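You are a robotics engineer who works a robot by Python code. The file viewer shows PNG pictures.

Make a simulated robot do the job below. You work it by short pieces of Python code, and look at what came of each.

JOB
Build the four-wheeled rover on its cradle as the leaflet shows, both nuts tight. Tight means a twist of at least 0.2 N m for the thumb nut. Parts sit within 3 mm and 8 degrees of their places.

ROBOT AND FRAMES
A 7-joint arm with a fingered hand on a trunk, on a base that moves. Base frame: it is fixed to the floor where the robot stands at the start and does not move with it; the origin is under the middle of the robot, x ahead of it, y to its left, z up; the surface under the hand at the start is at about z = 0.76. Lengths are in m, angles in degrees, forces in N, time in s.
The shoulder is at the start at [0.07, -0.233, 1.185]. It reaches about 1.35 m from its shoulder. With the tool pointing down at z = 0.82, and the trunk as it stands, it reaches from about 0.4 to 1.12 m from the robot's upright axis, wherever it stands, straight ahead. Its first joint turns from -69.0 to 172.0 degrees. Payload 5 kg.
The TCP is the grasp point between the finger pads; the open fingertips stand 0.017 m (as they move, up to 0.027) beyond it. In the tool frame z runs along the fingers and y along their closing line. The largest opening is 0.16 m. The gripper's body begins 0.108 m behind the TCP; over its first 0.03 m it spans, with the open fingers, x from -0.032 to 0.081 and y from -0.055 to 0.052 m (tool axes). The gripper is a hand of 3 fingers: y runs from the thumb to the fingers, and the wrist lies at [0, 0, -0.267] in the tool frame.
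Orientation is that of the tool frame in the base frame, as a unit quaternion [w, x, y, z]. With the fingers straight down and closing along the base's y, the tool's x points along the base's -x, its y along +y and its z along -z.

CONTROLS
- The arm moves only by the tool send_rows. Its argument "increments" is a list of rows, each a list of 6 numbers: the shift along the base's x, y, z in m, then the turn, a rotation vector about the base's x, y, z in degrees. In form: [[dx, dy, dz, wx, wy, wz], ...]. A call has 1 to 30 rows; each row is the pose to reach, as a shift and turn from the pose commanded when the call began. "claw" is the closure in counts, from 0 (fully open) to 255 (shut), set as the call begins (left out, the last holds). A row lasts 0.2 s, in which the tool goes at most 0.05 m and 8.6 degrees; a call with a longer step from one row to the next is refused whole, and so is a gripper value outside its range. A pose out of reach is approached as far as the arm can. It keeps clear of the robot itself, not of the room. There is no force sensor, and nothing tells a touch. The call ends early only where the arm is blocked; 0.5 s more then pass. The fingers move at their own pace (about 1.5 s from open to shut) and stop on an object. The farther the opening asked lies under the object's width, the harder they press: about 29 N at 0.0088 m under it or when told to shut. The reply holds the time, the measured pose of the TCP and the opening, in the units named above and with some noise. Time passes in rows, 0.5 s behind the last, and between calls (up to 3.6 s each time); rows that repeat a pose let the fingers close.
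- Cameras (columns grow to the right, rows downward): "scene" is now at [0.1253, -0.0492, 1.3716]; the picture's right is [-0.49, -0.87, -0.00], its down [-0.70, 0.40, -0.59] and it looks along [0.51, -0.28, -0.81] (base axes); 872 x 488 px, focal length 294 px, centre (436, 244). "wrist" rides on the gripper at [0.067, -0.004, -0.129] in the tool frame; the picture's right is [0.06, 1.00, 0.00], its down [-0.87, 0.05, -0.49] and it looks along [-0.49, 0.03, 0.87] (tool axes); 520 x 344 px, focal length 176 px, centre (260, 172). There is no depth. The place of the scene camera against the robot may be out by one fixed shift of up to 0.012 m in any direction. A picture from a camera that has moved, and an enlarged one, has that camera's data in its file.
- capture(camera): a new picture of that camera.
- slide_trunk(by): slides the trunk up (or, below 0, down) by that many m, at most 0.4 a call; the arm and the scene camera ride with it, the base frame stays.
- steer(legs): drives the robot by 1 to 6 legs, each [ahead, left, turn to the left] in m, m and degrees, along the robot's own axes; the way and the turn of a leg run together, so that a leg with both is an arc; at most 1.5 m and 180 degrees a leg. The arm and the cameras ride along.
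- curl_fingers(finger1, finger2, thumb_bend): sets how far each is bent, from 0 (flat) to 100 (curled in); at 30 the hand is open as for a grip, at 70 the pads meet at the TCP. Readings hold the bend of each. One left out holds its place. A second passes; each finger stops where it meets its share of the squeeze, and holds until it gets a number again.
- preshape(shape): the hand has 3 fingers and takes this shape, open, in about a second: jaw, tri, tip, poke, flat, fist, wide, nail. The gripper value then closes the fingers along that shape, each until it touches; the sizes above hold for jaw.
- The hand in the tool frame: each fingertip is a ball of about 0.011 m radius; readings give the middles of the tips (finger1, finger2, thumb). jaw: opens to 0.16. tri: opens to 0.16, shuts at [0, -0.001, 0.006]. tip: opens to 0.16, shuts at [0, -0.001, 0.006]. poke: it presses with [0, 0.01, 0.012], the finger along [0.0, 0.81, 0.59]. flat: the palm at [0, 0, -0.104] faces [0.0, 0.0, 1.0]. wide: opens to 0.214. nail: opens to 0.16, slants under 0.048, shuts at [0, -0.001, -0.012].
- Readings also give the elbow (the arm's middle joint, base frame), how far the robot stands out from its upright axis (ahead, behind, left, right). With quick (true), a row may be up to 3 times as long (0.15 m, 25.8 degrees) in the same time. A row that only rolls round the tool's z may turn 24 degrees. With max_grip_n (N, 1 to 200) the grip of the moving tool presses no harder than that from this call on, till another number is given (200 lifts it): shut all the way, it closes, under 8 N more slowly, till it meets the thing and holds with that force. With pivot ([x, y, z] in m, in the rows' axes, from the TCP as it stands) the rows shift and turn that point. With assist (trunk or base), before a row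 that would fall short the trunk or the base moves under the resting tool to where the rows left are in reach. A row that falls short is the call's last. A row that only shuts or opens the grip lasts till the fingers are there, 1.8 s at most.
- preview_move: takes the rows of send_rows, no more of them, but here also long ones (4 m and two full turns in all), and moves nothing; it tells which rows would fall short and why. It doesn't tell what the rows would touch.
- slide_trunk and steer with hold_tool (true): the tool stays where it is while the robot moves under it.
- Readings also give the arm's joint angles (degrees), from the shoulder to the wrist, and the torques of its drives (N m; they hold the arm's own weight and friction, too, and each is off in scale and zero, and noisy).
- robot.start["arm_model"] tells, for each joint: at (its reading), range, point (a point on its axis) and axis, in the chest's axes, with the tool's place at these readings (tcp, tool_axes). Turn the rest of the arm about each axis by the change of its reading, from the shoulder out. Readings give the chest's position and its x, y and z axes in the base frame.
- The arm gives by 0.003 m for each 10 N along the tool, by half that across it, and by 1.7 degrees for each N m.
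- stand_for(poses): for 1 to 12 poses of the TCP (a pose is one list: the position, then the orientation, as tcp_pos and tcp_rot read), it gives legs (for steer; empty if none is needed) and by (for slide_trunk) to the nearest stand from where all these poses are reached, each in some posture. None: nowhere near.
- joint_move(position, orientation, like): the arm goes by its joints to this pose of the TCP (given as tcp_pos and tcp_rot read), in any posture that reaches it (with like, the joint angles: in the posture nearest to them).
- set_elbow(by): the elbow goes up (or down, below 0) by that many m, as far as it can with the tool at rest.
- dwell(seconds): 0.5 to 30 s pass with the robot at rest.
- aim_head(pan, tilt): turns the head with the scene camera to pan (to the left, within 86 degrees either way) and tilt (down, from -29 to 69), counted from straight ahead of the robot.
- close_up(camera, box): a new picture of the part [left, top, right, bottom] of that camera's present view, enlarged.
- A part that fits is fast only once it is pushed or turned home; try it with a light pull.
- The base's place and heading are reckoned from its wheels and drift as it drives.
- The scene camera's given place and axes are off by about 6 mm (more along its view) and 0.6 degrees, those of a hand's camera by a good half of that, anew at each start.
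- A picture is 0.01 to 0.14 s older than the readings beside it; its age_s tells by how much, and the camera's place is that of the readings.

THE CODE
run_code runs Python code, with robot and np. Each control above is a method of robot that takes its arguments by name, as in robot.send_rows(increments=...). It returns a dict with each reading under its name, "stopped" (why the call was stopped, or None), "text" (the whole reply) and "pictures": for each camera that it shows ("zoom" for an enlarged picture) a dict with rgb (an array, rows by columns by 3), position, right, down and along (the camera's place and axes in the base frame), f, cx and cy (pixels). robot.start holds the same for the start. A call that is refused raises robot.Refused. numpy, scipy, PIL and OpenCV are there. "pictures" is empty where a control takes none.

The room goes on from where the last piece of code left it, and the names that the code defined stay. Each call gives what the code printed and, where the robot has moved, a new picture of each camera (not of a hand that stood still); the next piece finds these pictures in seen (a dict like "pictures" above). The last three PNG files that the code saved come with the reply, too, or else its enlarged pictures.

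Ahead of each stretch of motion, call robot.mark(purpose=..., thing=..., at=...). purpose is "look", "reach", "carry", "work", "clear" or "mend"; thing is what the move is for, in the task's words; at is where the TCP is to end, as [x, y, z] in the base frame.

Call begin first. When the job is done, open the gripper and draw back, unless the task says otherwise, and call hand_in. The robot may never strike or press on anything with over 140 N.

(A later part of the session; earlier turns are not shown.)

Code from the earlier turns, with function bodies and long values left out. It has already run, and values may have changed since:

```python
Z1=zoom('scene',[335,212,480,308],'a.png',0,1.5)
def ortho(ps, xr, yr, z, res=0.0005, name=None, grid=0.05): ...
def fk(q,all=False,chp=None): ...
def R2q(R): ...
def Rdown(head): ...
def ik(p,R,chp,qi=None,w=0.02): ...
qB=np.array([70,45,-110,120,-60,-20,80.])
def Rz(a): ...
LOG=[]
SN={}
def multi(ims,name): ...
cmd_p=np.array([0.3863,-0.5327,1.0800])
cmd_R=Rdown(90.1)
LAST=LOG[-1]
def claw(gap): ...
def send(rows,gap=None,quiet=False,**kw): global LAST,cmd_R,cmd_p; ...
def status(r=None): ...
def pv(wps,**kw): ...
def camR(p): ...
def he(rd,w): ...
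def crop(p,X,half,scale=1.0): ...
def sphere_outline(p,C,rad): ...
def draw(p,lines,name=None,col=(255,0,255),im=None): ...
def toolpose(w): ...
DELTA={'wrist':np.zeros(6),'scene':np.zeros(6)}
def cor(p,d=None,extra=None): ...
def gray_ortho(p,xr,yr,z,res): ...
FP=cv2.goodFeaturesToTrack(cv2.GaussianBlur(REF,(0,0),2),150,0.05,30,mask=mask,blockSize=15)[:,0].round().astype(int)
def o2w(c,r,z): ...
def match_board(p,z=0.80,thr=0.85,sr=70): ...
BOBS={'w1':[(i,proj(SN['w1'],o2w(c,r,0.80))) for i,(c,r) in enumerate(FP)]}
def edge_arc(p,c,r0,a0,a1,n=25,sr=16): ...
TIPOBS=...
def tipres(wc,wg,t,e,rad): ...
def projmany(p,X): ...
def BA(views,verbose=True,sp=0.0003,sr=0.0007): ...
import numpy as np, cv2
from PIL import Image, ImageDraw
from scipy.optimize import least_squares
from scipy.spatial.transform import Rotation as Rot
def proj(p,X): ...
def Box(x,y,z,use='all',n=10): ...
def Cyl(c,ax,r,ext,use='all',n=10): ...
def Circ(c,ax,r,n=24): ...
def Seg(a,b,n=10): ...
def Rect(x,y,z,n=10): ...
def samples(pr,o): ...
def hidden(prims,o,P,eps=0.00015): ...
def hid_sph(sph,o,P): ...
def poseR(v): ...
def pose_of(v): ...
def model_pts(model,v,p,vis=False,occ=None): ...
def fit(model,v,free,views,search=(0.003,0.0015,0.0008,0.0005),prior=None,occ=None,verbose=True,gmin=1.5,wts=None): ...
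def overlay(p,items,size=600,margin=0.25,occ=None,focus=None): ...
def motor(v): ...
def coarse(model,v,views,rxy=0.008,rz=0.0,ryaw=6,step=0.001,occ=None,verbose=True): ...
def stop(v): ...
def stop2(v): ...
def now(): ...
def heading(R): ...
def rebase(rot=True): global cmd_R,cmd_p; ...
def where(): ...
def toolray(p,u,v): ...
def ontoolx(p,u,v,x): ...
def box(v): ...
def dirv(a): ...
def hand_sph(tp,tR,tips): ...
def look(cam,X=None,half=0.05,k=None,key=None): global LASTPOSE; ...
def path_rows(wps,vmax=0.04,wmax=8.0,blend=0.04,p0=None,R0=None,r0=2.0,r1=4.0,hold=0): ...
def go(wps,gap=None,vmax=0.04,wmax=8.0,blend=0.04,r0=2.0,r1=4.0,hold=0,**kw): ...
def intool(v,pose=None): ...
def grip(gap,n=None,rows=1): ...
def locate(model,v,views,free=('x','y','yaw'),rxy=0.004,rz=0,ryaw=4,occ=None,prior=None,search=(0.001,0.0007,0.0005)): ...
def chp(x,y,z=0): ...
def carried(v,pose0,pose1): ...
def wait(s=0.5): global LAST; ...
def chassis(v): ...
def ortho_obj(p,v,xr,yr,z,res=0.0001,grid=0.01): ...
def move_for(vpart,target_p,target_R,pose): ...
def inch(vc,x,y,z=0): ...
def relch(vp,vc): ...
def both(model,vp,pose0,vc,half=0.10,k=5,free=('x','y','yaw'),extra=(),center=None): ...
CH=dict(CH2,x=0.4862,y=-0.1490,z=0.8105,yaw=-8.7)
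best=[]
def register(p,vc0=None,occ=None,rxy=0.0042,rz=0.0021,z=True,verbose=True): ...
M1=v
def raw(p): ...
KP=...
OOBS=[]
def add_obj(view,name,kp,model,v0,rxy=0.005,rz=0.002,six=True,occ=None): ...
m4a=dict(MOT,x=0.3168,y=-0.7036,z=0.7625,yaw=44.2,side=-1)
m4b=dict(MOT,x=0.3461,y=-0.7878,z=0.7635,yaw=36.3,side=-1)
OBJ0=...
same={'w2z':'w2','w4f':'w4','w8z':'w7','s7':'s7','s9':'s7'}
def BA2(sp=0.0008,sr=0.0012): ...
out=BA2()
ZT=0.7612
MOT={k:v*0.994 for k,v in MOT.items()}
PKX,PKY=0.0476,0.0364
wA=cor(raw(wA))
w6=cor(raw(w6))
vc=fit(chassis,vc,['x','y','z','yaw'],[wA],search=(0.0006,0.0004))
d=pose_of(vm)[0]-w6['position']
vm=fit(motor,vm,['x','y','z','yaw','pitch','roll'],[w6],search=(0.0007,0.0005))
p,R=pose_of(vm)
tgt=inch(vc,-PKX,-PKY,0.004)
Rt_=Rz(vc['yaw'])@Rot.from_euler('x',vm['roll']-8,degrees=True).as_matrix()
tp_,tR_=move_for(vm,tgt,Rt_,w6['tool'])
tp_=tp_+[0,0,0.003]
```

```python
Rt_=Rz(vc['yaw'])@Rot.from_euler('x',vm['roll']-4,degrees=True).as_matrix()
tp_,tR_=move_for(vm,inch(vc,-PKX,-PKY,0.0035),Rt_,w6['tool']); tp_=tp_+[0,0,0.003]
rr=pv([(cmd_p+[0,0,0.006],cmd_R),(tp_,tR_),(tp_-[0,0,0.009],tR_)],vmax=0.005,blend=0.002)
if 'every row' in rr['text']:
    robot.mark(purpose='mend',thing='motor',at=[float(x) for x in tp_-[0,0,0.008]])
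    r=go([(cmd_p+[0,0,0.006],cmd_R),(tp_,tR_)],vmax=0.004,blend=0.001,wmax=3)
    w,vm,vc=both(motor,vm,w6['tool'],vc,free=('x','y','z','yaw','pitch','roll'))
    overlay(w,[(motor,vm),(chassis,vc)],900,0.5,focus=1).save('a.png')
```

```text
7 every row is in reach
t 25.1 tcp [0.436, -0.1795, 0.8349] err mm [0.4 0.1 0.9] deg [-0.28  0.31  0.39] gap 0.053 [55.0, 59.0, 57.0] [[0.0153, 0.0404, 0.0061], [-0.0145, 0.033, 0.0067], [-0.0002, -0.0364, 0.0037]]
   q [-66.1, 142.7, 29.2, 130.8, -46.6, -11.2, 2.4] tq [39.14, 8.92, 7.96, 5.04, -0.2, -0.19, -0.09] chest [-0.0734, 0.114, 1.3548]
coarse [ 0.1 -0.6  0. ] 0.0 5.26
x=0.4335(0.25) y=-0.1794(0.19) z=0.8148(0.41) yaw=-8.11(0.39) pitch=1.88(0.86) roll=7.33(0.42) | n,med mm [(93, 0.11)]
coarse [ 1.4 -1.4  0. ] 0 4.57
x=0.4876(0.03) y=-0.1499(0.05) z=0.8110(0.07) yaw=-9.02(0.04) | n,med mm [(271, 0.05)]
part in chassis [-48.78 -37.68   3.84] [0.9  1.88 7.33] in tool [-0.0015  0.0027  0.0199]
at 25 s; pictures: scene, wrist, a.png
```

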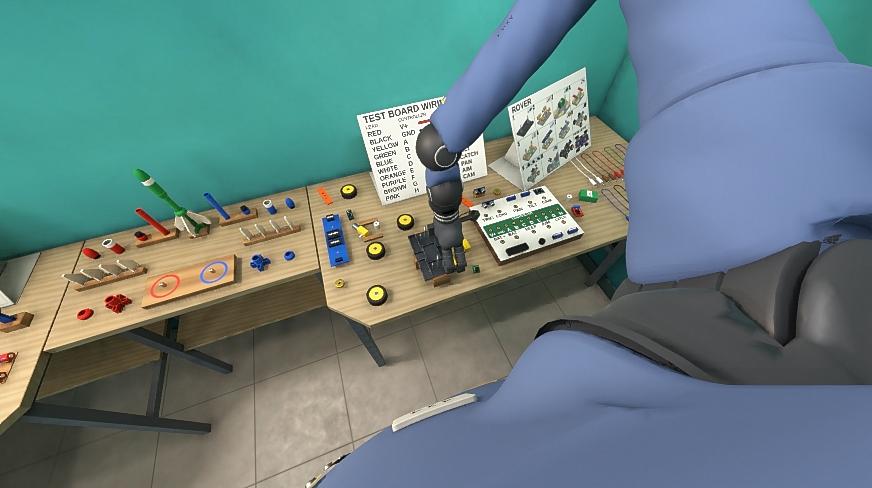

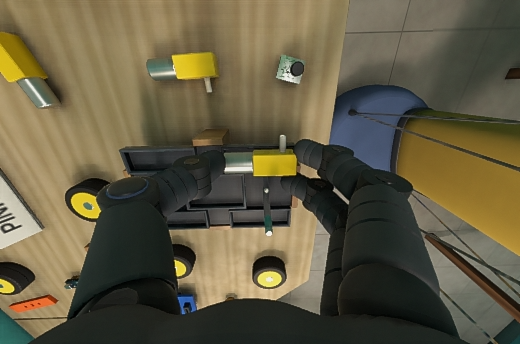

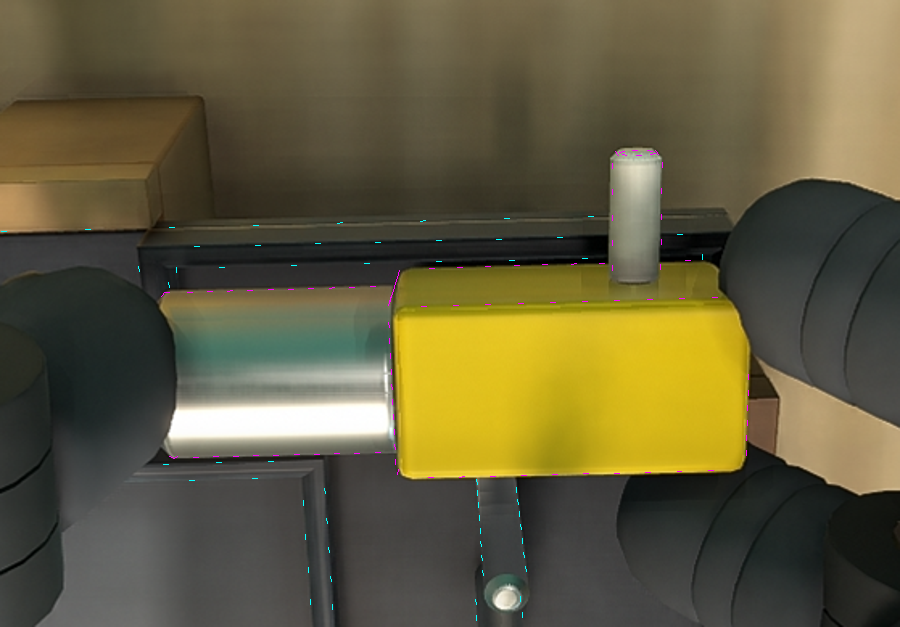

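```python
p,R=pose_of(vm); Rt_=Rz(-0.9)@R
tp_,tR_=move_for(vm,inch(vc,-PKX,-PKY-0.0005,0.0028),Rt_,w['tool'])
r=go([(tp_,tR_),(tp_-[0,0,0.005],tR_)],vmax=0.003,blend=0.0005,wmax=3)
w,vm,vc=both(motor,vm,w['tool'],vc,free=('x','y','z','yaw','pitch','roll'))
overlay(w,[(motor,vm),(chassis,vc)],900,0.5,focus=1).save('a.png')
```

```text
t 26.4 tcp [0.4373, -0.1794, 0.8301] err mm [ 0.4 -0.3  2.1] deg [-0.31  0.12  0.24] gap 0.053 [55.0, 59.0, 57.0] [[0.0153, 0.0404, 0.0061], [-0.0145, 0.033, 0.0067], [-0.0002, -0.0364, 0.0037]]
   q [-66.4, 143.4, 28.6, 130.3, -45.8, -11.3, 3.5] tq [39.05, 8.23, 8.27, 6.18, 1.01, -0.18, -0.16] chest [-0.0736, 0.1142, 1.3552]
coarse [0.1 0.1 0. ] 0.0 5.51
x=0.4354(0.25) y=-0.1772(0.19) z=0.8100(0.40) yaw=-9.40(0.41) pitch=1.47(0.89) roll=8.24(0.43) | n,med mm [(91, 0.11)]
coarse [ 0.   1.4 -0.7] 0 4.14
x=0.4877(0.03) y=-0.1486(0.05) z=0.8107(0.07) yaw=-9.35(0.04) | n,med mm [(270, 0.05)]
part in chassis [-46.96 -36.63  -0.67] [-0.05  1.47  8.24] in tool [-0.0016  0.0026  0.0195]
at 26 s; pictures: scene, wrist, a.png
```

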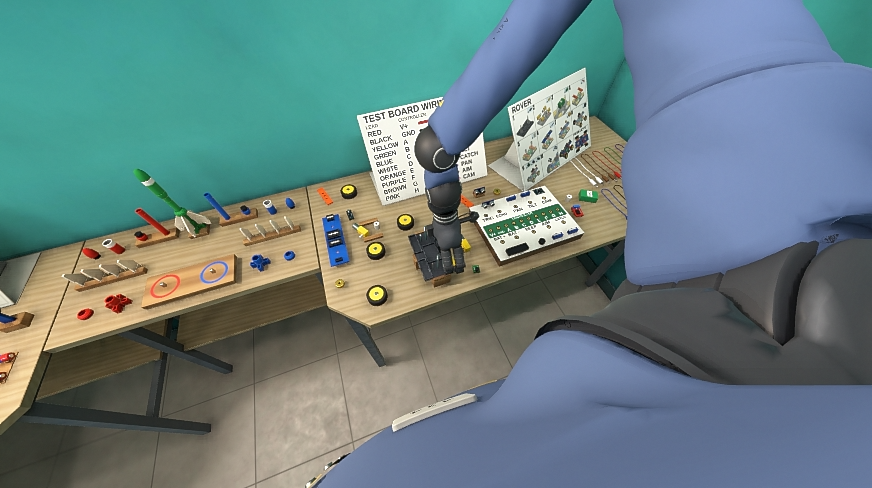

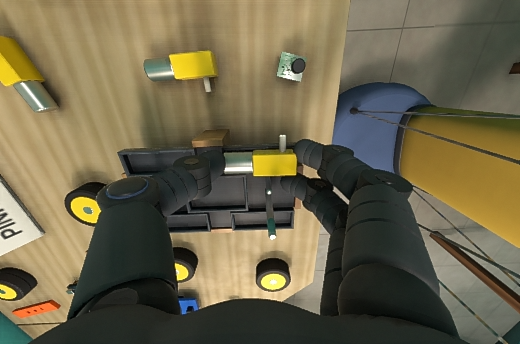

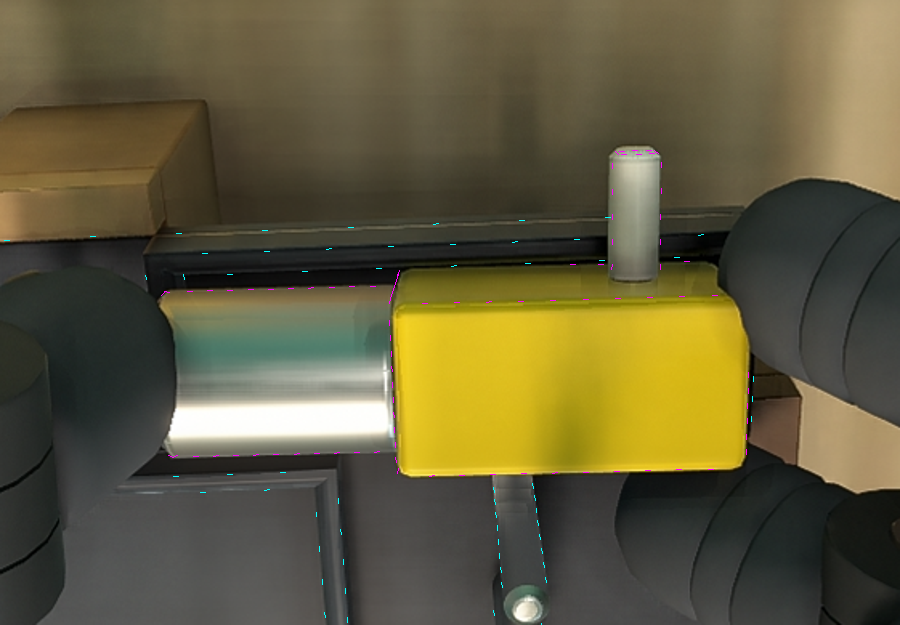

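```python
robot.mark(purpose='clear',thing='motor',at=[float(x) for x in cmd_p+[0,0,0.03]])
r=send([(cmd_p+[0,0,0.0012],cmd_R)]*2,gap=0.072)
w=look('wrist',inch(vc,0,0),0.1,k=5)
vc=coarse(chassis,vc,[w],rxy=0.002,rz=0.0014,ryaw=0,step=0.0007); vc=fit(chassis,vc,['x','y','z','yaw'],[w],search=(0.0006,0.0004))
def placed(vc,x,y,z,yaw=0,**kw):
    p=inch(vc,x,y,z); return dict(kw,x=p[0],y=p[1],z=p[2],yaw=vc['yaw']+yaw,pitch=0,roll=0)
vm=placed(vc,-PKX,-PKY,-0.006,side=-1,**MOT)
vm=locate(motor,vm,[w],free=('x','y','z','yaw','pitch','roll'),rxy=0.002,rz=0.002,occ=[(chassis,vc)]); print(*relch(vm,vc))
overlay(w,[(motor,vm),(chassis,vc)],900,0.5,focus=1).save('a.png')
```

```text
t 27.3 tcp [0.4376, -0.1797, 0.8298] err mm [ 0.7 -0.6  0.6] deg [-0.24  0.03  0.15] gap 0.0674 [52.0, 55.0, 53.0] [[0.0161, 0.0462, 0.0055], [-0.0149, 0.0415, 0.0058], [-0.0002, -0.0455, 0.0046]]
   q [-66.4, 143.3, 28.6, 130.3, -45.7, -11.4, 3.5] tq [40.18, 7.64, 7.21, 6.06, -0.24, -0.36, -0.06] chest [-0.0733, 0.1143, 1.3551]
coarse [-1.3 -2.   0.7] 0 4.15
x=0.4865(0.03) y=-0.1505(0.05) z=0.8110(0.07) yaw=-9.31(0.04) | n,med mm [(296, 0.06)]
coarse [ 0.1 -0.6  0.8] 2.0 5.18
x=0.4336(0.18) y=-0.1805(0.25) z=0.8068(0.29) yaw=-7.57(0.34) pitch=-0.56(0.72) roll=-2.83(0.78) | n,med mm [(100, 0.12)]
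[-47.4  -38.15  -4.25] [ 1.74 -0.56 -2.83]
at 27 s; pictures: scene, wrist, a.png
```

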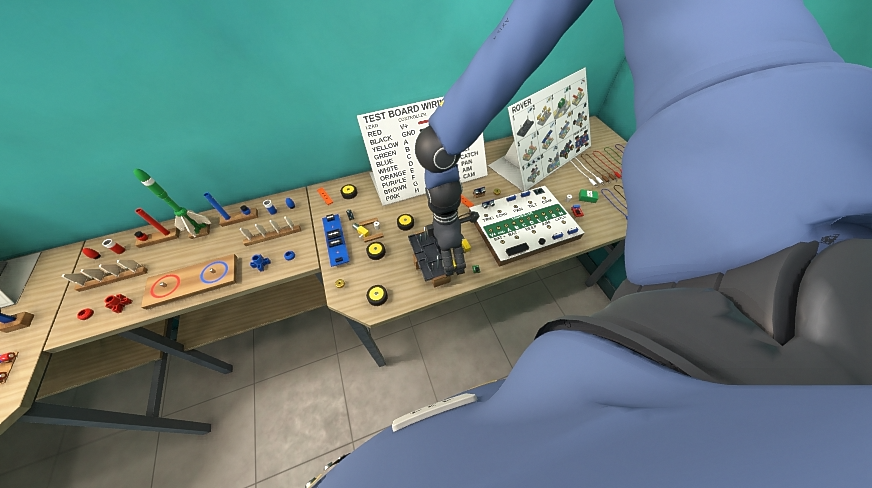

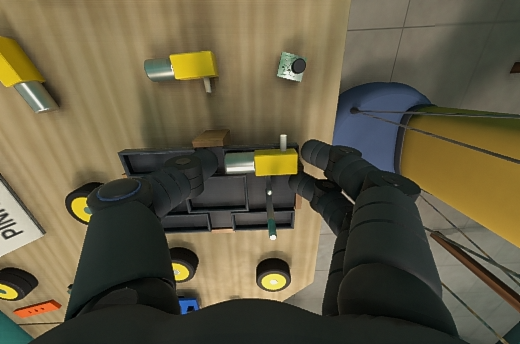

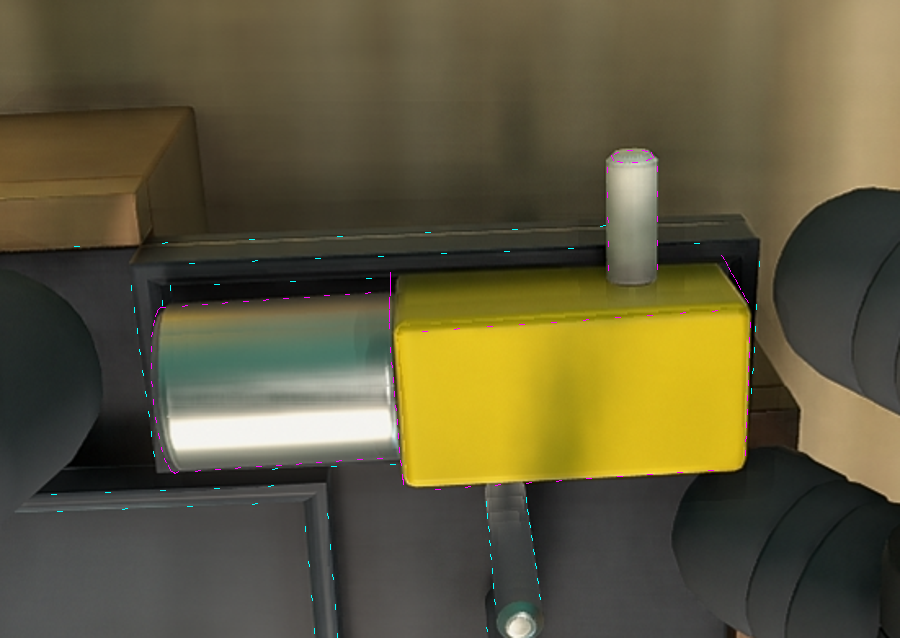

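```python
Image.new('RGB',(8,8)).save('a.png')
up=(cmd_p+[0,0,0.07],Rdown(171))
for nm,w_ in {'direct':[up,([0.489,-0.268,0.86],Rdown(173)),([0.489,-0.268,0.785],Rdown(173)),([0.489,-0.268,0.9],Rdown(173)),([0.444,-0.105,0.9],Rdown(171)),([0.444,-0.105,0.82],Rdown(171))],
  'M2':[up,([0.655,-0.30,0.88],Rdown(95)),([0.655,-0.30,0.785],Rdown(95))],
  'hi':[up,([0.44,-0.2,0.96],Rdown(171))],
  'detour':[up,([0.38,-0.5,0.93],Rdown(171)),([0.489,-0.268,0.86],Rdown(173)),([0.444,-0.105,0.9],Rdown(171)),([0.444,-0.105,0.82],Rdown(171))],
  'detour2':[up,([0.33,-0.58,0.93],Rdown(171)),([0.489,-0.268,0.86],Rdown(173)),([0.444,-0.105,0.9],Rdown(171)),([0.444,-0.105,0.82],Rdown(171))]}.items():
    print(nm,end=': '); pv(w_)
CHP=np.array(LAST['chest position'])
for p,h in [([0.489,-0.268,0.90],173),([0.655,-0.30,0.90],95),([0.54,-0.12,0.83],-9),([0.53,-0.19,0.83],-9),([0.444,-0.105,0.83],171),([0.71,0,0.785],200)]:
    q,e,m=ik(np.array(p),Rdown(h),CHP,qB); print(p,h,q.round(0),round(e,4),round(m,1))
```

```text
direct: 19 would fall short: row 17, 18, 19 (row 17: joint 1, 2 at its end (1 is at the shoulder); short by 0.019 m and 0.0 degrees; another posture of the arm reaches the last pose; with assist the robot looks for a place from which the rows are in reach)
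M2: 17 would fall short: row 16, 17 (row 16: joint 1, 2 at its end (1 is at the shoulder); short by 0.008 m and 0.0 degrees; another posture of the arm reaches the last pose; with assist the robot looks for a place from which the rows are in reach)
hi: 7 every row is in reach
detour: 26 would fall short: row 24, 25, 26 (row 24: joint 1, 2 at its end (1 is at the shoulder); short by 0.019 m and 0.0 degrees; another posture of the arm reaches the last pose; with assist the robot looks for a place from which the rows are in reach)
detour2: 16 would fall short: row 15, 16 (row 15: joint 1, 2 at its end (1 is at the shoulder); short by 0.018 m and 0.0 degrees; another posture of the arm reaches the last pose; with assist the robot looks for a place from which the rows are in reach)
[0.489, -0.268, 0.9] 173 [ 104.   64. -122.  125.  -71.   -6.  -25.] 0.0 13.3
[0.655, -0.3, 0.9] 95 [ 102.   54. -120.  102.  -69.    3.   41.] 0.0 15.2
[0.54, -0.12, 0.83] -9 [  94.   45. -118.  118.  -66.   -9.  169.] 0.0 17.7
[0.53, -0.19, 0.83] -9 [  93.   53. -117.  119.  -67.  -10.  162.] 0.0 17.0
[0.444, -0.105, 0.83] 171 [  93.   46. -119.  130.  -67.  -16.   -1.] 0.0001 14.3
[0.71, 0, 0.785] 200 [  89.   26. -115.   90.  -64.   -1.  -46.] 0.0 19.7
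at 27 s; pictures: scene, wrist, a.png
```

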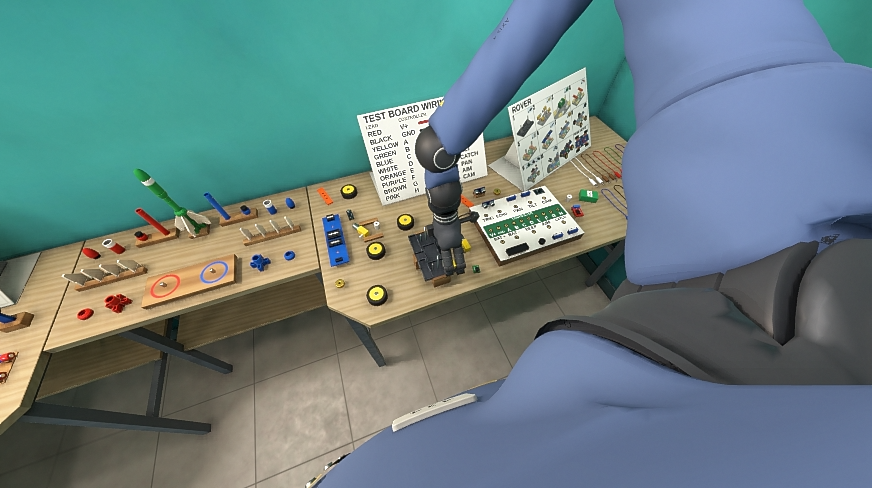

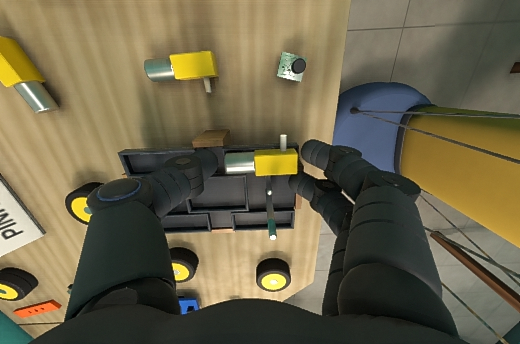

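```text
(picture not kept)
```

```python
Image.new('RGB',(8,8)).save('a.png')
qA=np.array(LAST['joint angles'])
def swing(qa,qb):
    P=np.array([fk(qa+(qb-qa)*s,chp=CHP)[0] for s in np.linspace(0,1,21)]); Z=np.array([fk(qa+(qb-qa)*s,chp=CHP)[1][2,2] for s in np.linspace(0,1,21)])
    a,b=P[0],P[-1]; t=np.clip((P-a)@(b-a)/((b-a)@(b-a)),0,1); dev=np.linalg.norm(P-a-t[:,None]*(b-a),axis=1)
    return dev.max().round(3),P[dev.argmax()].round(3),P[:,2].min().round(3),np.degrees(np.arccos(-Z.max())).round(0)
for a in [[0.44,-0.19,0.94],[0.42,-0.33,0.94],[0.38,-0.45,0.94]]:
    qa,e,m=ik(np.array(a),Rdown(171),CHP,qA)
    for b in [[0.489,-0.268,0.92],[0.46,-0.36,0.92]]:
        qb,e2,m2=ik(np.array(b),Rdown(173),CHP,qB)
        print(a,qa.round(0),b,qb.round(0),swing(qa,qb))
```

```text
[0.44, -0.19, 0.94] [-53. 134.  30. 136. -51.  -3.  -6.] [0.489, -0.268, 0.92] [ 107.   64. -123.  126.  -71.   -4.  -24.] (np.float64(0.223), array([ 0.377, -0.453,  0.974]), np.float64(0.872), np.float64(15.0))
[0.44, -0.19, 0.94] [-53. 134.  30. 136. -51.  -3.  -6.] [0.46, -0.36, 0.92] [ 110.   75. -124.  125.  -75.   -4.  -36.] (np.float64(0.179), array([ 0.363, -0.494,  0.987]), np.float64(0.885), np.float64(10.0))
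[0.42, -0.33, 0.94] [-39. 121.  12. 132. -52.  -1. -25.] [0.489, -0.268, 0.92] [ 107.   64. -123.  126.  -71.   -4.  -24.] (np.float64(0.115), array([ 0.362, -0.428,  0.925]), np.float64(0.861), np.float64(17.0))
[0.42, -0.33, 0.94] [-39. 121.  12. 132. -52.  -1. -25.] [0.46, -0.36, 0.92] [ 110.   75. -124.  125.  -75.   -4.  -36.] (np.float64(0.145), array([ 0.354, -0.462,  0.936]), np.float64(0.876), np.float64(11.0))
[0.38, -0.45, 0.94] [-16. 114. -13. 128. -53.   1. -42.] [0.489, -0.268, 0.92] [ 107.   64. -123.  126.  -71.   -4.  -24.] (np.float64(0.101), array([ 0.385, -0.317,  0.851]), np.float64(0.85), np.float64(17.0))
[0.38, -0.45, 0.94] [-16. 114. -13. 128. -53.   1. -42.] [0.46, -0.36, 0.92] [ 110.   75. -124.  125.  -75.   -4.  -36.] (np.float64(0.082), array([ 0.375, -0.382,  0.866]), np.float64(0.865), np.float64(12.0))
at 27 s; pictures: a.png
```

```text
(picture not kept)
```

```python
def jmove(p,R,like):
    global LAST,cmd_p,cmd_R
    r=robot.joint_move(position=[float(x) for x in p],orientation=R2q(R),like=[float(x) for x in like]); LAST=r; LOG.append(r)
    cmd_p=np.array(p,float); cmd_R=R.copy(); status()
    if r['stopped']: print('!!!',r['text'])
    return r
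robot.mark(purpose='clear',thing='motor',at=[0.43,-0.26,0.93])
r=go([(cmd_p+[0,0,0.03],cmd_R,0.025),([0.435,-0.20,0.89],Rdown(171)),([0.425,-0.27,0.925],Rdown(171))],gap=0.078,r1=2)
robot.mark(purpose='reach',thing='motor',at=[0.489,-0.268,0.782])
for z in (0.88,0.90,0.92):
    p=np.array([0.489,-0.2684,z]); qb,e,m=ik(p,Rdown(173.3),CHP,qB)
    try:
        jmove(p,Rdown(173.3),qb); break
    except robot.Refused as ex: print(z,ex)
where()
s=look('scene',[chp(0,0),[0.72,0.0,0.77],[0.655,-0.30,0.77]],0.1,key='s11')
Image.fromarray(s['rgb']).save('a.png')
```

```text
t 29.1 tcp [0.4265, -0.2695, 0.9244] err mm [ 1.5  0.5 -0.6] deg [-0.19 -0.31  0.49] gap 0.0778 [51.0, 50.0, 51.0] [[0.0144, 0.0498, 0.0061], [-0.015, 0.0498, 0.0058], [0.0004, -0.0506, 0.0052]]
   q [-47.6, 128.0, 20.0, 134.7, -49.1, -4.2, -15.7] tq [31.04, 19.63, 9.51, 3.5, 0.03, -0.31, -0.19] chest [-0.0745, 0.1125, 1.3558]
t 41.0 tcp [0.4888, -0.2674, 0.8805] err mm [-0.2  1.   0.5] deg [ 0.08 -0.09 -0.11] gap 0.0778 [51.0, 50.0, 51.0] [[0.0144, 0.0498, 0.0061], [-0.015, 0.0498, 0.0058], [0.0004, -0.0506, 0.0052]]
   q [97.7, 64.1, -115.5, 124.5, -72.7, -7.9, -24.6] tq [33.23, -3.04, 13.86, 4.83, 0.05, -0.29, -0.2] chest [-0.0735, 0.1114, 1.354]
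at [ 0.4891 -0.2686  0.8803] off mm [ 0.11 -0.17  0.25] deg [ 0.21 -0.03 -0.24]
at 41 s; pictures: scene, wrist, a.png
```

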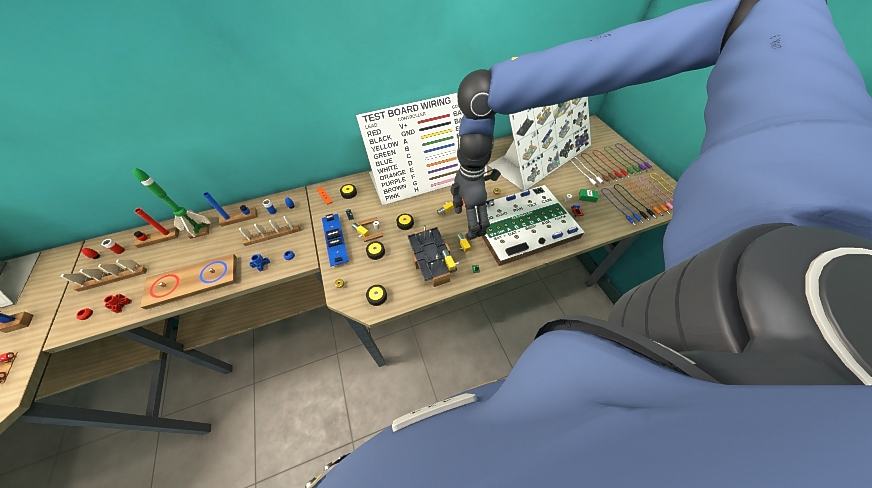

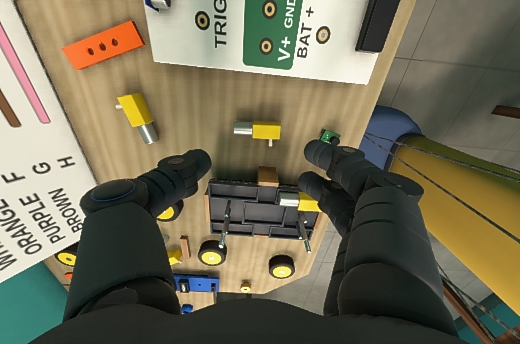

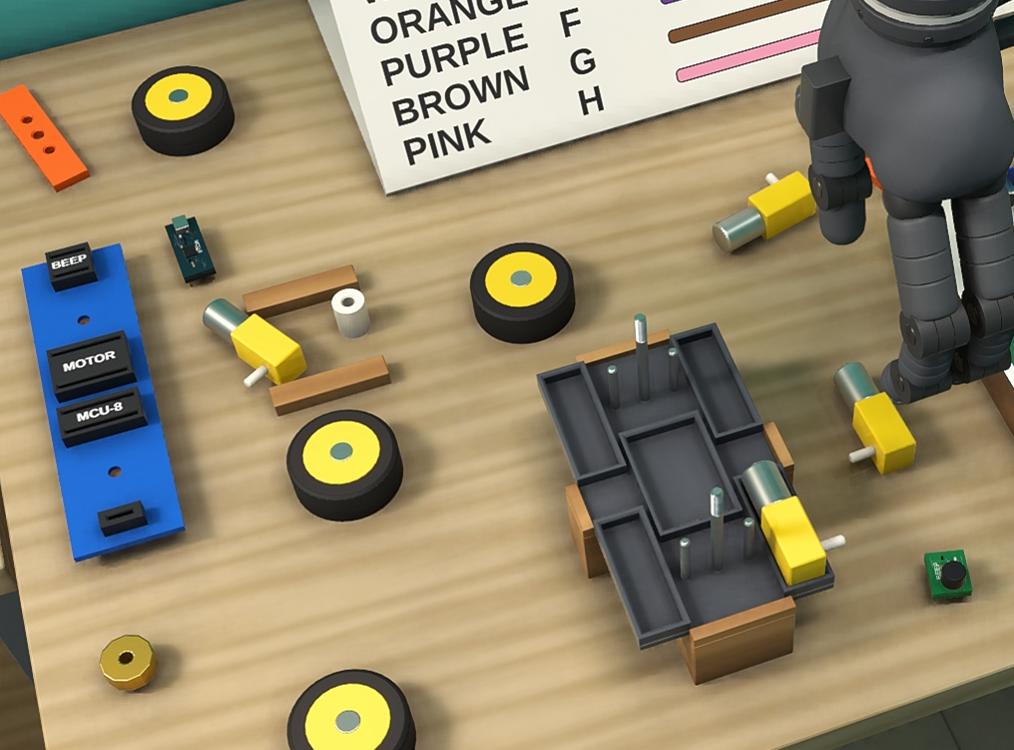

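```python
w=look('wrist',None,k=4,key='w11')
NRm=placed(CH,-PKX,-PKY,-0.006,side=-1,**MOT)
wr=register(w,occ=[(motor,NRm)]); sr=register(s,z=False,occ=[(motor,NRm)])
v=fit(motor,NRm,['x','y','z','yaw','pitch','roll'],[wr,sr],search=(0.0015,0.001,0.0006),occ=[(chassis,CH)]); print('NR',*relch(v,CH)); NRm=v
M1=locate(motor,dict(M1,**MOT)|dict(z=ZT),[wr,sr],free=('x','y','z','yaw'),rxy=0.003)
M2=locate(motor,dict(MOT,x=0.638,y=-0.287,z=ZT,yaw=95,side=-1),[wr,sr],free=('x','y','z','yaw'),rxy=0.012)
s1=cor(SN['s1'])
M3=locate(motor,dict(MOT,x=0.708,y=-0.002,z=ZT,yaw=20,side=1),[sr,register(cor(dict(Z1,cam='scene')),rxy=0.01,z=False) if 0 else s1],rxy=0.012,ryaw=8)
multi([overlay(wr,[(motor,NRm)],300),overlay(sr,[(motor,NRm)],300),overlay(wr,[(motor,M1)],300),overlay(wr,[(motor,M2)],300),overlay(sr,[(motor,M3)],300)],'a.png')
ortho([sr],[0.64,0.80],[-0.09,0.06],ZT+0.012,0.0002,'b.png',grid=0.02)
```

```text
x=0.4866(0.03) y=-0.1502(0.09) z=0.8109(0.10) yaw=-9.20(0.05) | n,med mm [(420, 0.09)]
x=0.4854(0.04) y=-0.1489(0.04) yaw=-9.31(0.04) | n,med mm [(443, 0.12)]
x=0.4330(0.13) y=-0.1778(0.20) z=0.8055(0.12) yaw=-7.77(0.22) pitch=0.27(0.28) roll=-0.50(0.78) | n,med mm [(63, 0.23), (100, 0.11)]
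NR [-47.69 -36.35  -5.99] [ 1.06  0.27 -0.5 ]
coarse [-0.2 -0.2  0. ] 0.0 7.94
x=0.4905(0.07) y=-0.2689(0.05) z=0.7614(0.14) yaw=-6.02(0.15) | n,med mm [(97, 0.14), (126, 0.24)]
coarse [ 6. -3.  0.] 2.0 8.49
x=0.6441(0.13) y=-0.2900(0.05) z=0.7607(0.18) yaw=97.15(0.17) | n,med mm [(115, 0.12), (112, 0.2)]
coarse [-5.  4.  0.] 0.0 7.59
x=0.7030(0.10) y=0.0018(0.09) yaw=20.20(0.25) | n,med mm [(88, 0.37), (119, 0.32)]
at 41 s; pictures: a.png, b.png
```

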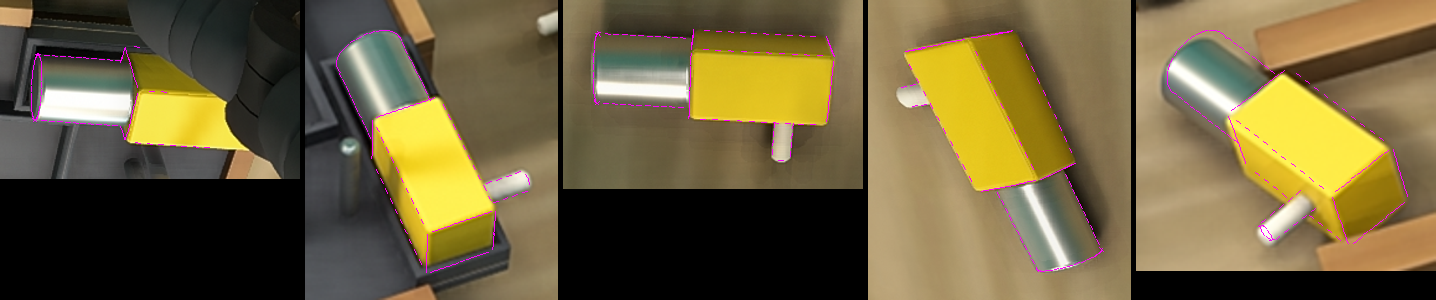

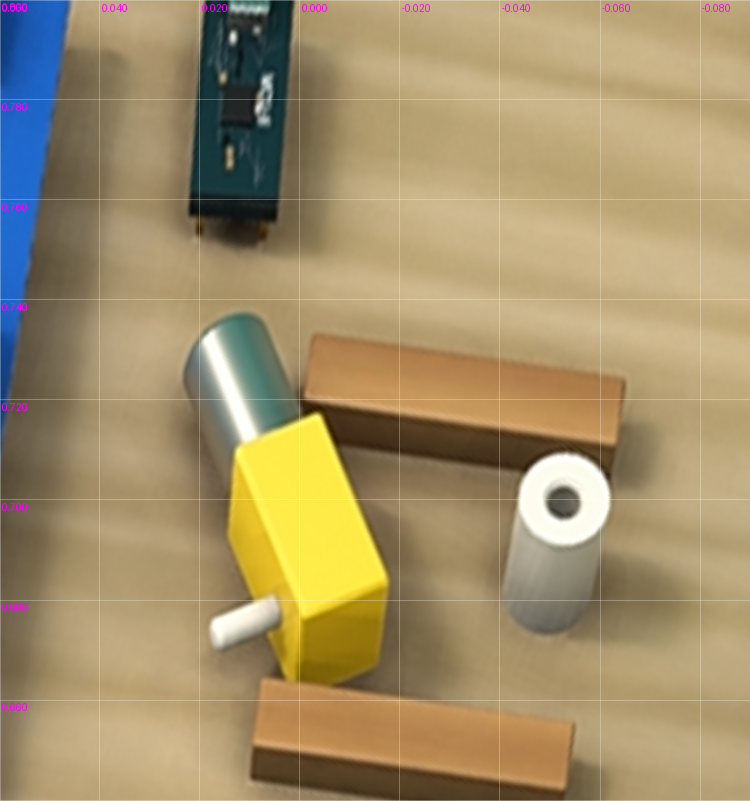

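```python
CH.update(yaw=-9.28); NRm=placed(CH,-0.0477,-0.03635,-0.006,1.0,side=-1,**MOT)
M1.update(x=0.4895,y=-0.2686,z=ZT,yaw=-6.5)
def hover_fix(model,v,half=0.045,rxy=0.004,free=('x','y','z','yaw'),k=5,occ=None,ryaw=4):
    w=look('wrist',pose_of(v)[0]+[0,0,0.008],half,k=k)
    v=locate(model,v,[w],free=free,rxy=rxy,rz=0.0014 if 'z' in free else 0,prior=dict(z=0.001),occ=occ,ryaw=ryaw)
    p,R=intool(v,w['tool']); print('in tool mm',(p*1000).round(2),'tool-cmd',((w['tool'][0]-cmd_p)*1000).round(2))
    return w,v
def aim(w,p,R):
    """command that takes the tool, as read in picture w, to pose p,R of that picture's frame"""
    return cmd_p+(np.array(p)-w['tool'][0]),R@w['tool'][1].T@cmd_R
r=go([([M1['x'],M1['y'],0.803],Rdown(M1['yaw']+180))],vmax=0.03,gap=0.074)
w,M1=hover_fix(motor,M1)
overlay(w,[(motor,M1)],700,0.8).save('a.png')
```

```text
t 42.5 tcp [0.4875, -0.2679, 0.8027] err mm [-2.   0.7 -0.3] deg [0.25 0.07 0.01] gap 0.0736 [52.0, 52.0, 52.0] [[0.0154, 0.0469, 0.0062], [-0.0147, 0.0465, 0.006], [-0.0004, -0.0486, 0.005]]
   q [90.9, 62.1, -117.8, 120.1, -66.0, -13.0, -28.4] tq [33.92, 0.6, 12.97, 6.48, 0.15, -0.36, -0.12] chest [-0.0734, 0.1135, 1.3552]
coarse [-0.5 -1.2 -0.7] 0.0 4.6
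x=0.4892(0.06) y=-0.2699(0.16) z=0.7610(0.37) yaw=-6.33(0.17) | n,med mm [(112, 0.15)]
in tool mm [ 1.55 -1.56 42.03] tool-cmd [-1.56  0.24  0.04]
at 43 s; pictures: scene, wrist, a.png
```

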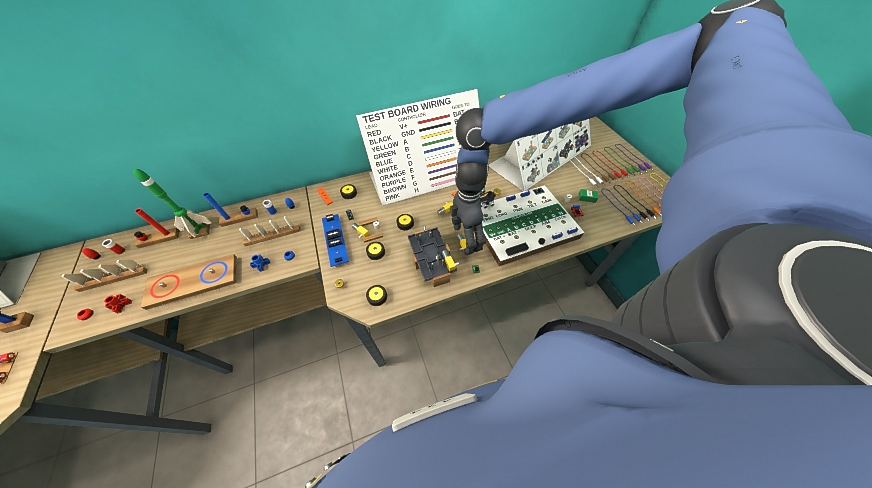

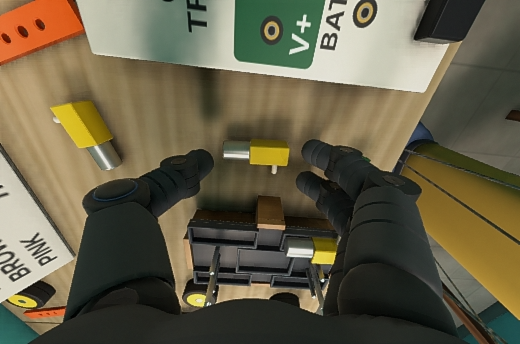

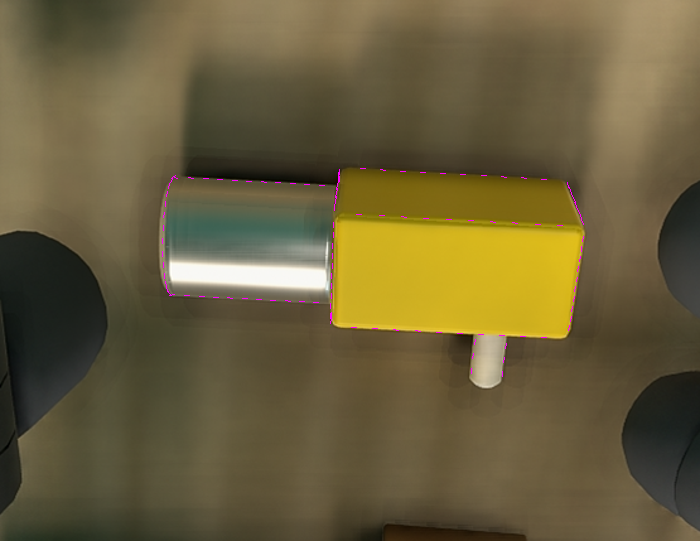

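```python
def grasp_pose(v,head_off,ofs):
    """tool pose such that the part's origin lies at ofs (tool frame)"""
    R=Rdown(v['yaw']+head_off); return pose_of(v)[0]-R@np.array(ofs),R
tp_,tR_=aim(w,*grasp_pose(M1,180,[0,0.0004,0.0207]))
r=go([(tp_,tR_)],vmax=0.012)
r=grip(0,12)
w0=w
w=look('wrist',pose_of(M1)[0]+[0,0,0.008],0.045,k=6)
vm=locate(motor,M1,[w],free=('x','y','z','yaw'),rxy=0.003,rz=0.0014)
vm6=fit(motor,dict(vm,pitch=0,roll=0),['x','y','z','yaw','pitch','roll'],[w],search=(0.0007,0.0005))
print(intool(vm,w['tool'])[0],intool(vm6,w['tool'])[0])
overlay(w,[(motor,vm)],700,0.8).save('a.png')
```

```text
t 43.8 tcp [0.4913, -0.2703, 0.7811] err mm [ 0.1 -0.1 -0.6] deg [ 0.12  0.01 -0.16] gap 0.0736 [52.0, 52.0, 52.0] [[0.0154, 0.0469, 0.0062], [-0.0147, 0.0478, 0.0058], [-0.0004, -0.0486, 0.005]]
   q [89.6, 61.2, -119.2, 118.6, -63.6, -14.3, -29.5] tq [34.55, 1.27, 12.54, 6.87, 0.19, -0.36, -0.13] chest [-0.0738, 0.1127, 1.3566]
t 45.2 tcp [0.4915, -0.2702, 0.7812] err mm [ 0.3  0.  -0.5] deg [ 0.2  -0.08 -0.16] gap 0.0568 [56.0, 56.0, 56.0] [[0.0153, 0.0395, 0.0063], [-0.0154, 0.0392, 0.0057], [0.0, -0.0405, 0.0044]]
   q [89.6, 61.3, -119.2, 118.6, -63.6, -14.3, -29.5] tq [34.37, 0.21, 12.66, 6.45, 0.07, -0.29, -0.12] chest [-0.0737, 0.1127, 1.3566]
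coarse [1.2 1.2 0.7] 0.0 5.0
x=0.4903(0.06) y=-0.2690(0.16) z=0.7621(0.30) yaw=-6.35(0.16) | n,med mm [(100, 0.1)]
x=0.4904(0.09) y=-0.2691(0.17) z=0.7622(0.30) yaw=-6.70(0.22) pitch=-0.82(0.38) roll=-0.15(0.41) | n,med mm [(105, 0.08)]
[-0.      0.0012  0.0195] [0.     0.001  0.0195]
at 45 s; pictures: scene, wrist, a.png
```

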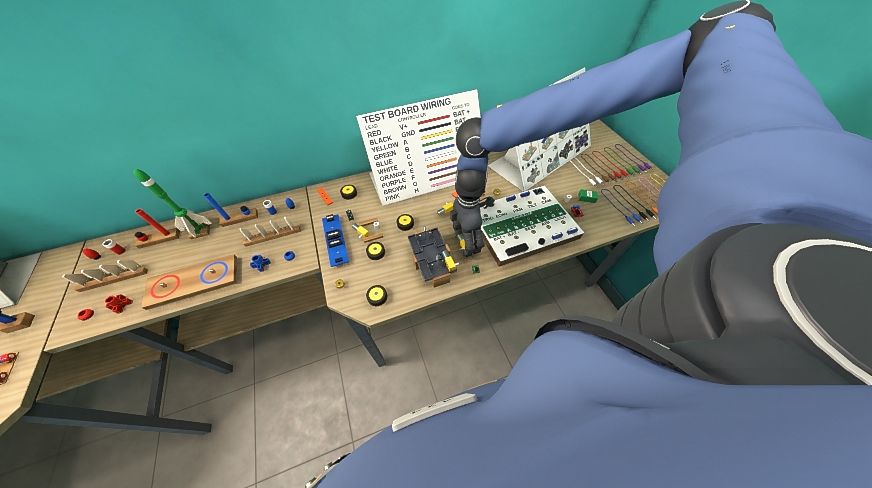

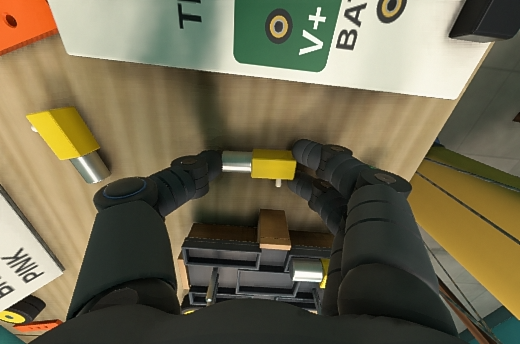

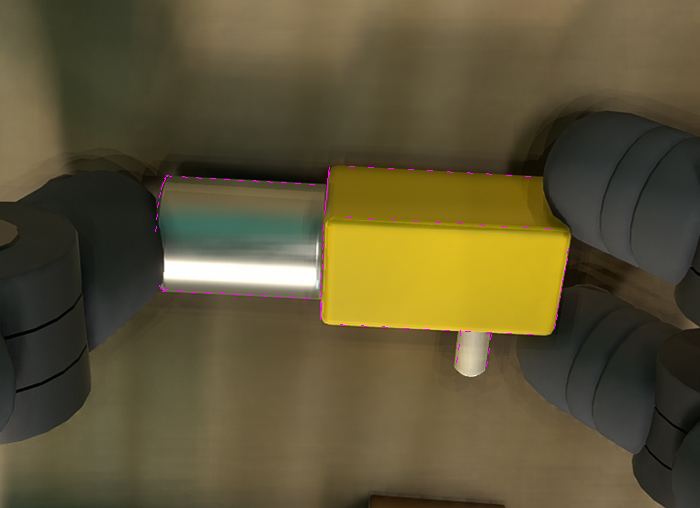

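```python
def tool_for(vp,pose,target_p,target_R):
    p,R=intool(vp,pose); tR=target_R@R.T; return target_p-tR@p,tR
def up(p,z): return np.array([p[0],p[1],z])
PL=[(motor,NRm)]
def placed_in(vc):
    return [(m,carried(v,pose_of(CH),pose_of(vc))) for m,v in PL]
def both(model,vp,pose0,half=0.10,k=5,free=('x','y','yaw'),rxy=0.002,center=None,ryaw=2):
    w=look('wrist',chp(0,0) if center is None else center,half,k=k)
    vp=locate(model,carried(vp,pose0,w['tool']),[w],free=free,rxy=rxy,ryaw=ryaw,occ=[(chassis,CH)]+PL)
    oc=[(model,vp)]+PL
    vc=coarse(chassis,CH,[w],rxy=0.0035,rz=0.0021,ryaw=0,step=0.0007,occ=oc)
    vc=fit(chassis,vc,['x','y','z','yaw'],[w],search=(0.0007,0.0005,0.0004),occ=oc)
    print('part in chassis',*relch(vp,vc),'in tool',(intool(vp,w['tool'])[0]*1000).round(2))
    return w,vp,vc
tp_,tR_=tool_for(vm,w['tool'],chp(-PKX,PKY,0.008),Rz(CH['yaw']))
robot.mark(purpose='carry',thing='motor',at=[float(x) for x in tp_-[0,0,0.013]])
r=go([(up(cmd_p,0.81),cmd_R,0.025),(up(cmd_p,0.905)+[-0.005,0.01,0],cmd_R),(up(tp_,0.915),tR_),(up(tp_,0.87),tR_),(tp_,tR_,0.02)],blend=0.02)
w,vm,vc=both(motor,vm,w['tool'])
overlay(w,[(motor,vm),(chassis,vc)],900,1.0,focus=1).save('a.png')
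```

```text
t 48.2 tcp [0.4459, -0.1056, 0.8394] err mm [0.2 0.2 0.4] deg [ 0.18 -0.08  0.16] gap 0.0556 [56.0, 56.0, 56.0] [[0.0142, 0.0377, 0.0071], [-0.0152, 0.0377, 0.0073], [0.0002, -0.0401, 0.0059]]
   q [94.3, 46.0, -118.9, 130.7, -68.0, -14.5, 0.6] tq [39.5, -0.59, 11.61, 6.89, 0.14, -0.27, -0.26] chest [-0.0738, 0.1148, 1.3513]
coarse [0.1 0.1 0. ] 0.0 4.15
x=0.4447(0.06) y=-0.1042(0.05) yaw=-9.20(0.16) | n,med mm [(97, 0.08)]
coarse [ 0.7  0.7 -0.7] 0 4.0
x=0.4865(0.03) y=-0.1487(0.03) z=0.8105(0.07) yaw=-9.39(0.03) | n,med mm [(380, 0.07)]
part in chassis [-48.49  37.03   9.57] [0.19 0.1  0.26] in tool [ 0.09  0.87 19.54]
at 48 s; pictures: scene, wrist, a.png
```

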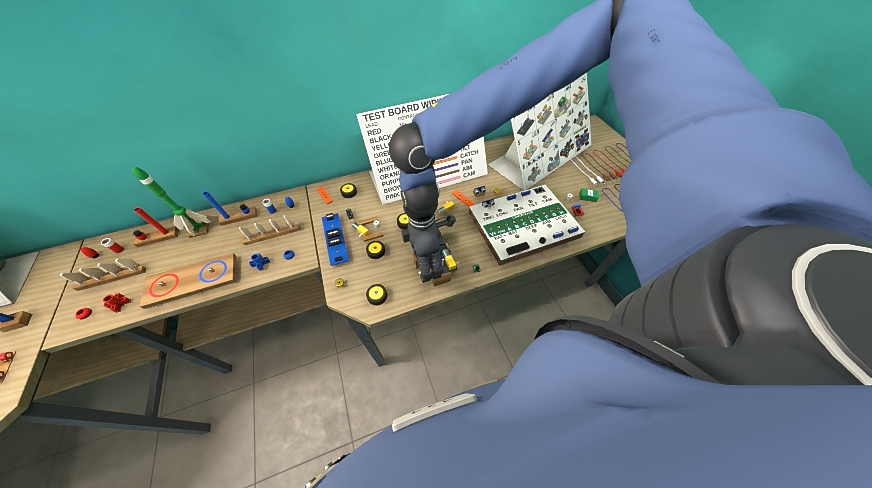

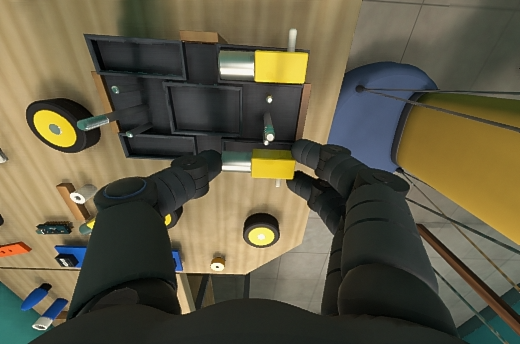

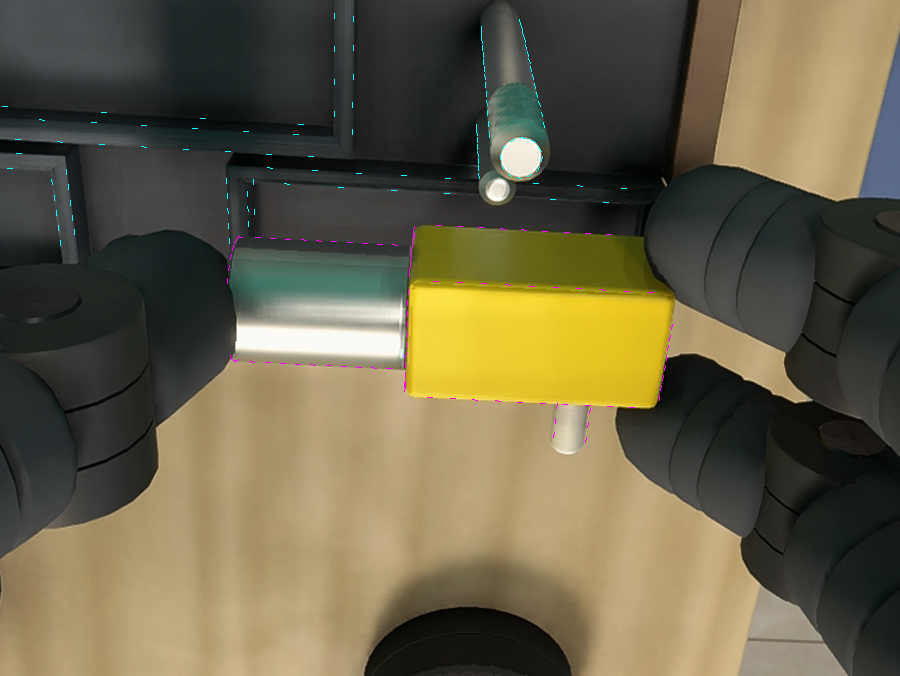

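```python
def lower_into(vp,vc,w,x,y,z_al,z_end,yaw=0,v=0.005,R=None):
    Rt_=Rz(vc['yaw']+yaw) if R is None else R
    tp_,tR_=move_for(vp,inch(vc,x,y,z_al),Rt_,w['tool'])
    return go([(tp_,tR_),(tp_+[0,0,z_end-z_al],tR_)],vmax=v,blend=0.001,wmax=4)
r=lower_into(vm,vc,w,-PKX,PKY-0.0002,0.004,-0.0028)
w,vm,vc=both(motor,vm,w['tool'])
overlay(w,[(motor,vm),(chassis,vc)],700,0.6,focus=1).save('a.png')
```

```text
t 49.6 tcp [0.4468, -0.1066, 0.8272] err mm [0.4 0.1 0.5] deg [0.46 0.15 0.35] gap 0.0558 [56.0, 56.0, 56.0] [[0.0142, 0.0377, 0.0071], [-0.0152, 0.0377, 0.0073], [0.0002, -0.0401, 0.0059]]
   q [93.4, 45.7, -120.0, 129.6, -66.6, -15.6, -0.5] tq [39.28, -0.78, 11.33, 6.61, 0.21, -0.53, -0.14] chest [-0.0733, 0.1144, 1.3545]
coarse [0.1 0.1 0. ] 0.0 4.69
x=0.4446(0.06) y=-0.1064(0.06) yaw=-9.03(0.17) | n,med mm [(81, 0.07)]
coarse [ 0.   0.  -1.4] 0 4.22
x=0.4856(0.03) y=-0.1492(0.02) z=0.8104(0.06) yaw=-9.34(0.03) | n,med mm [(368, 0.07)]
part in chassis [-47.44  35.49  -2.68] [0.31 0.11 0.23] in tool [ 0.09  0.7  19.54]
at 50 s; pictures: scene, wrist, a.png
```

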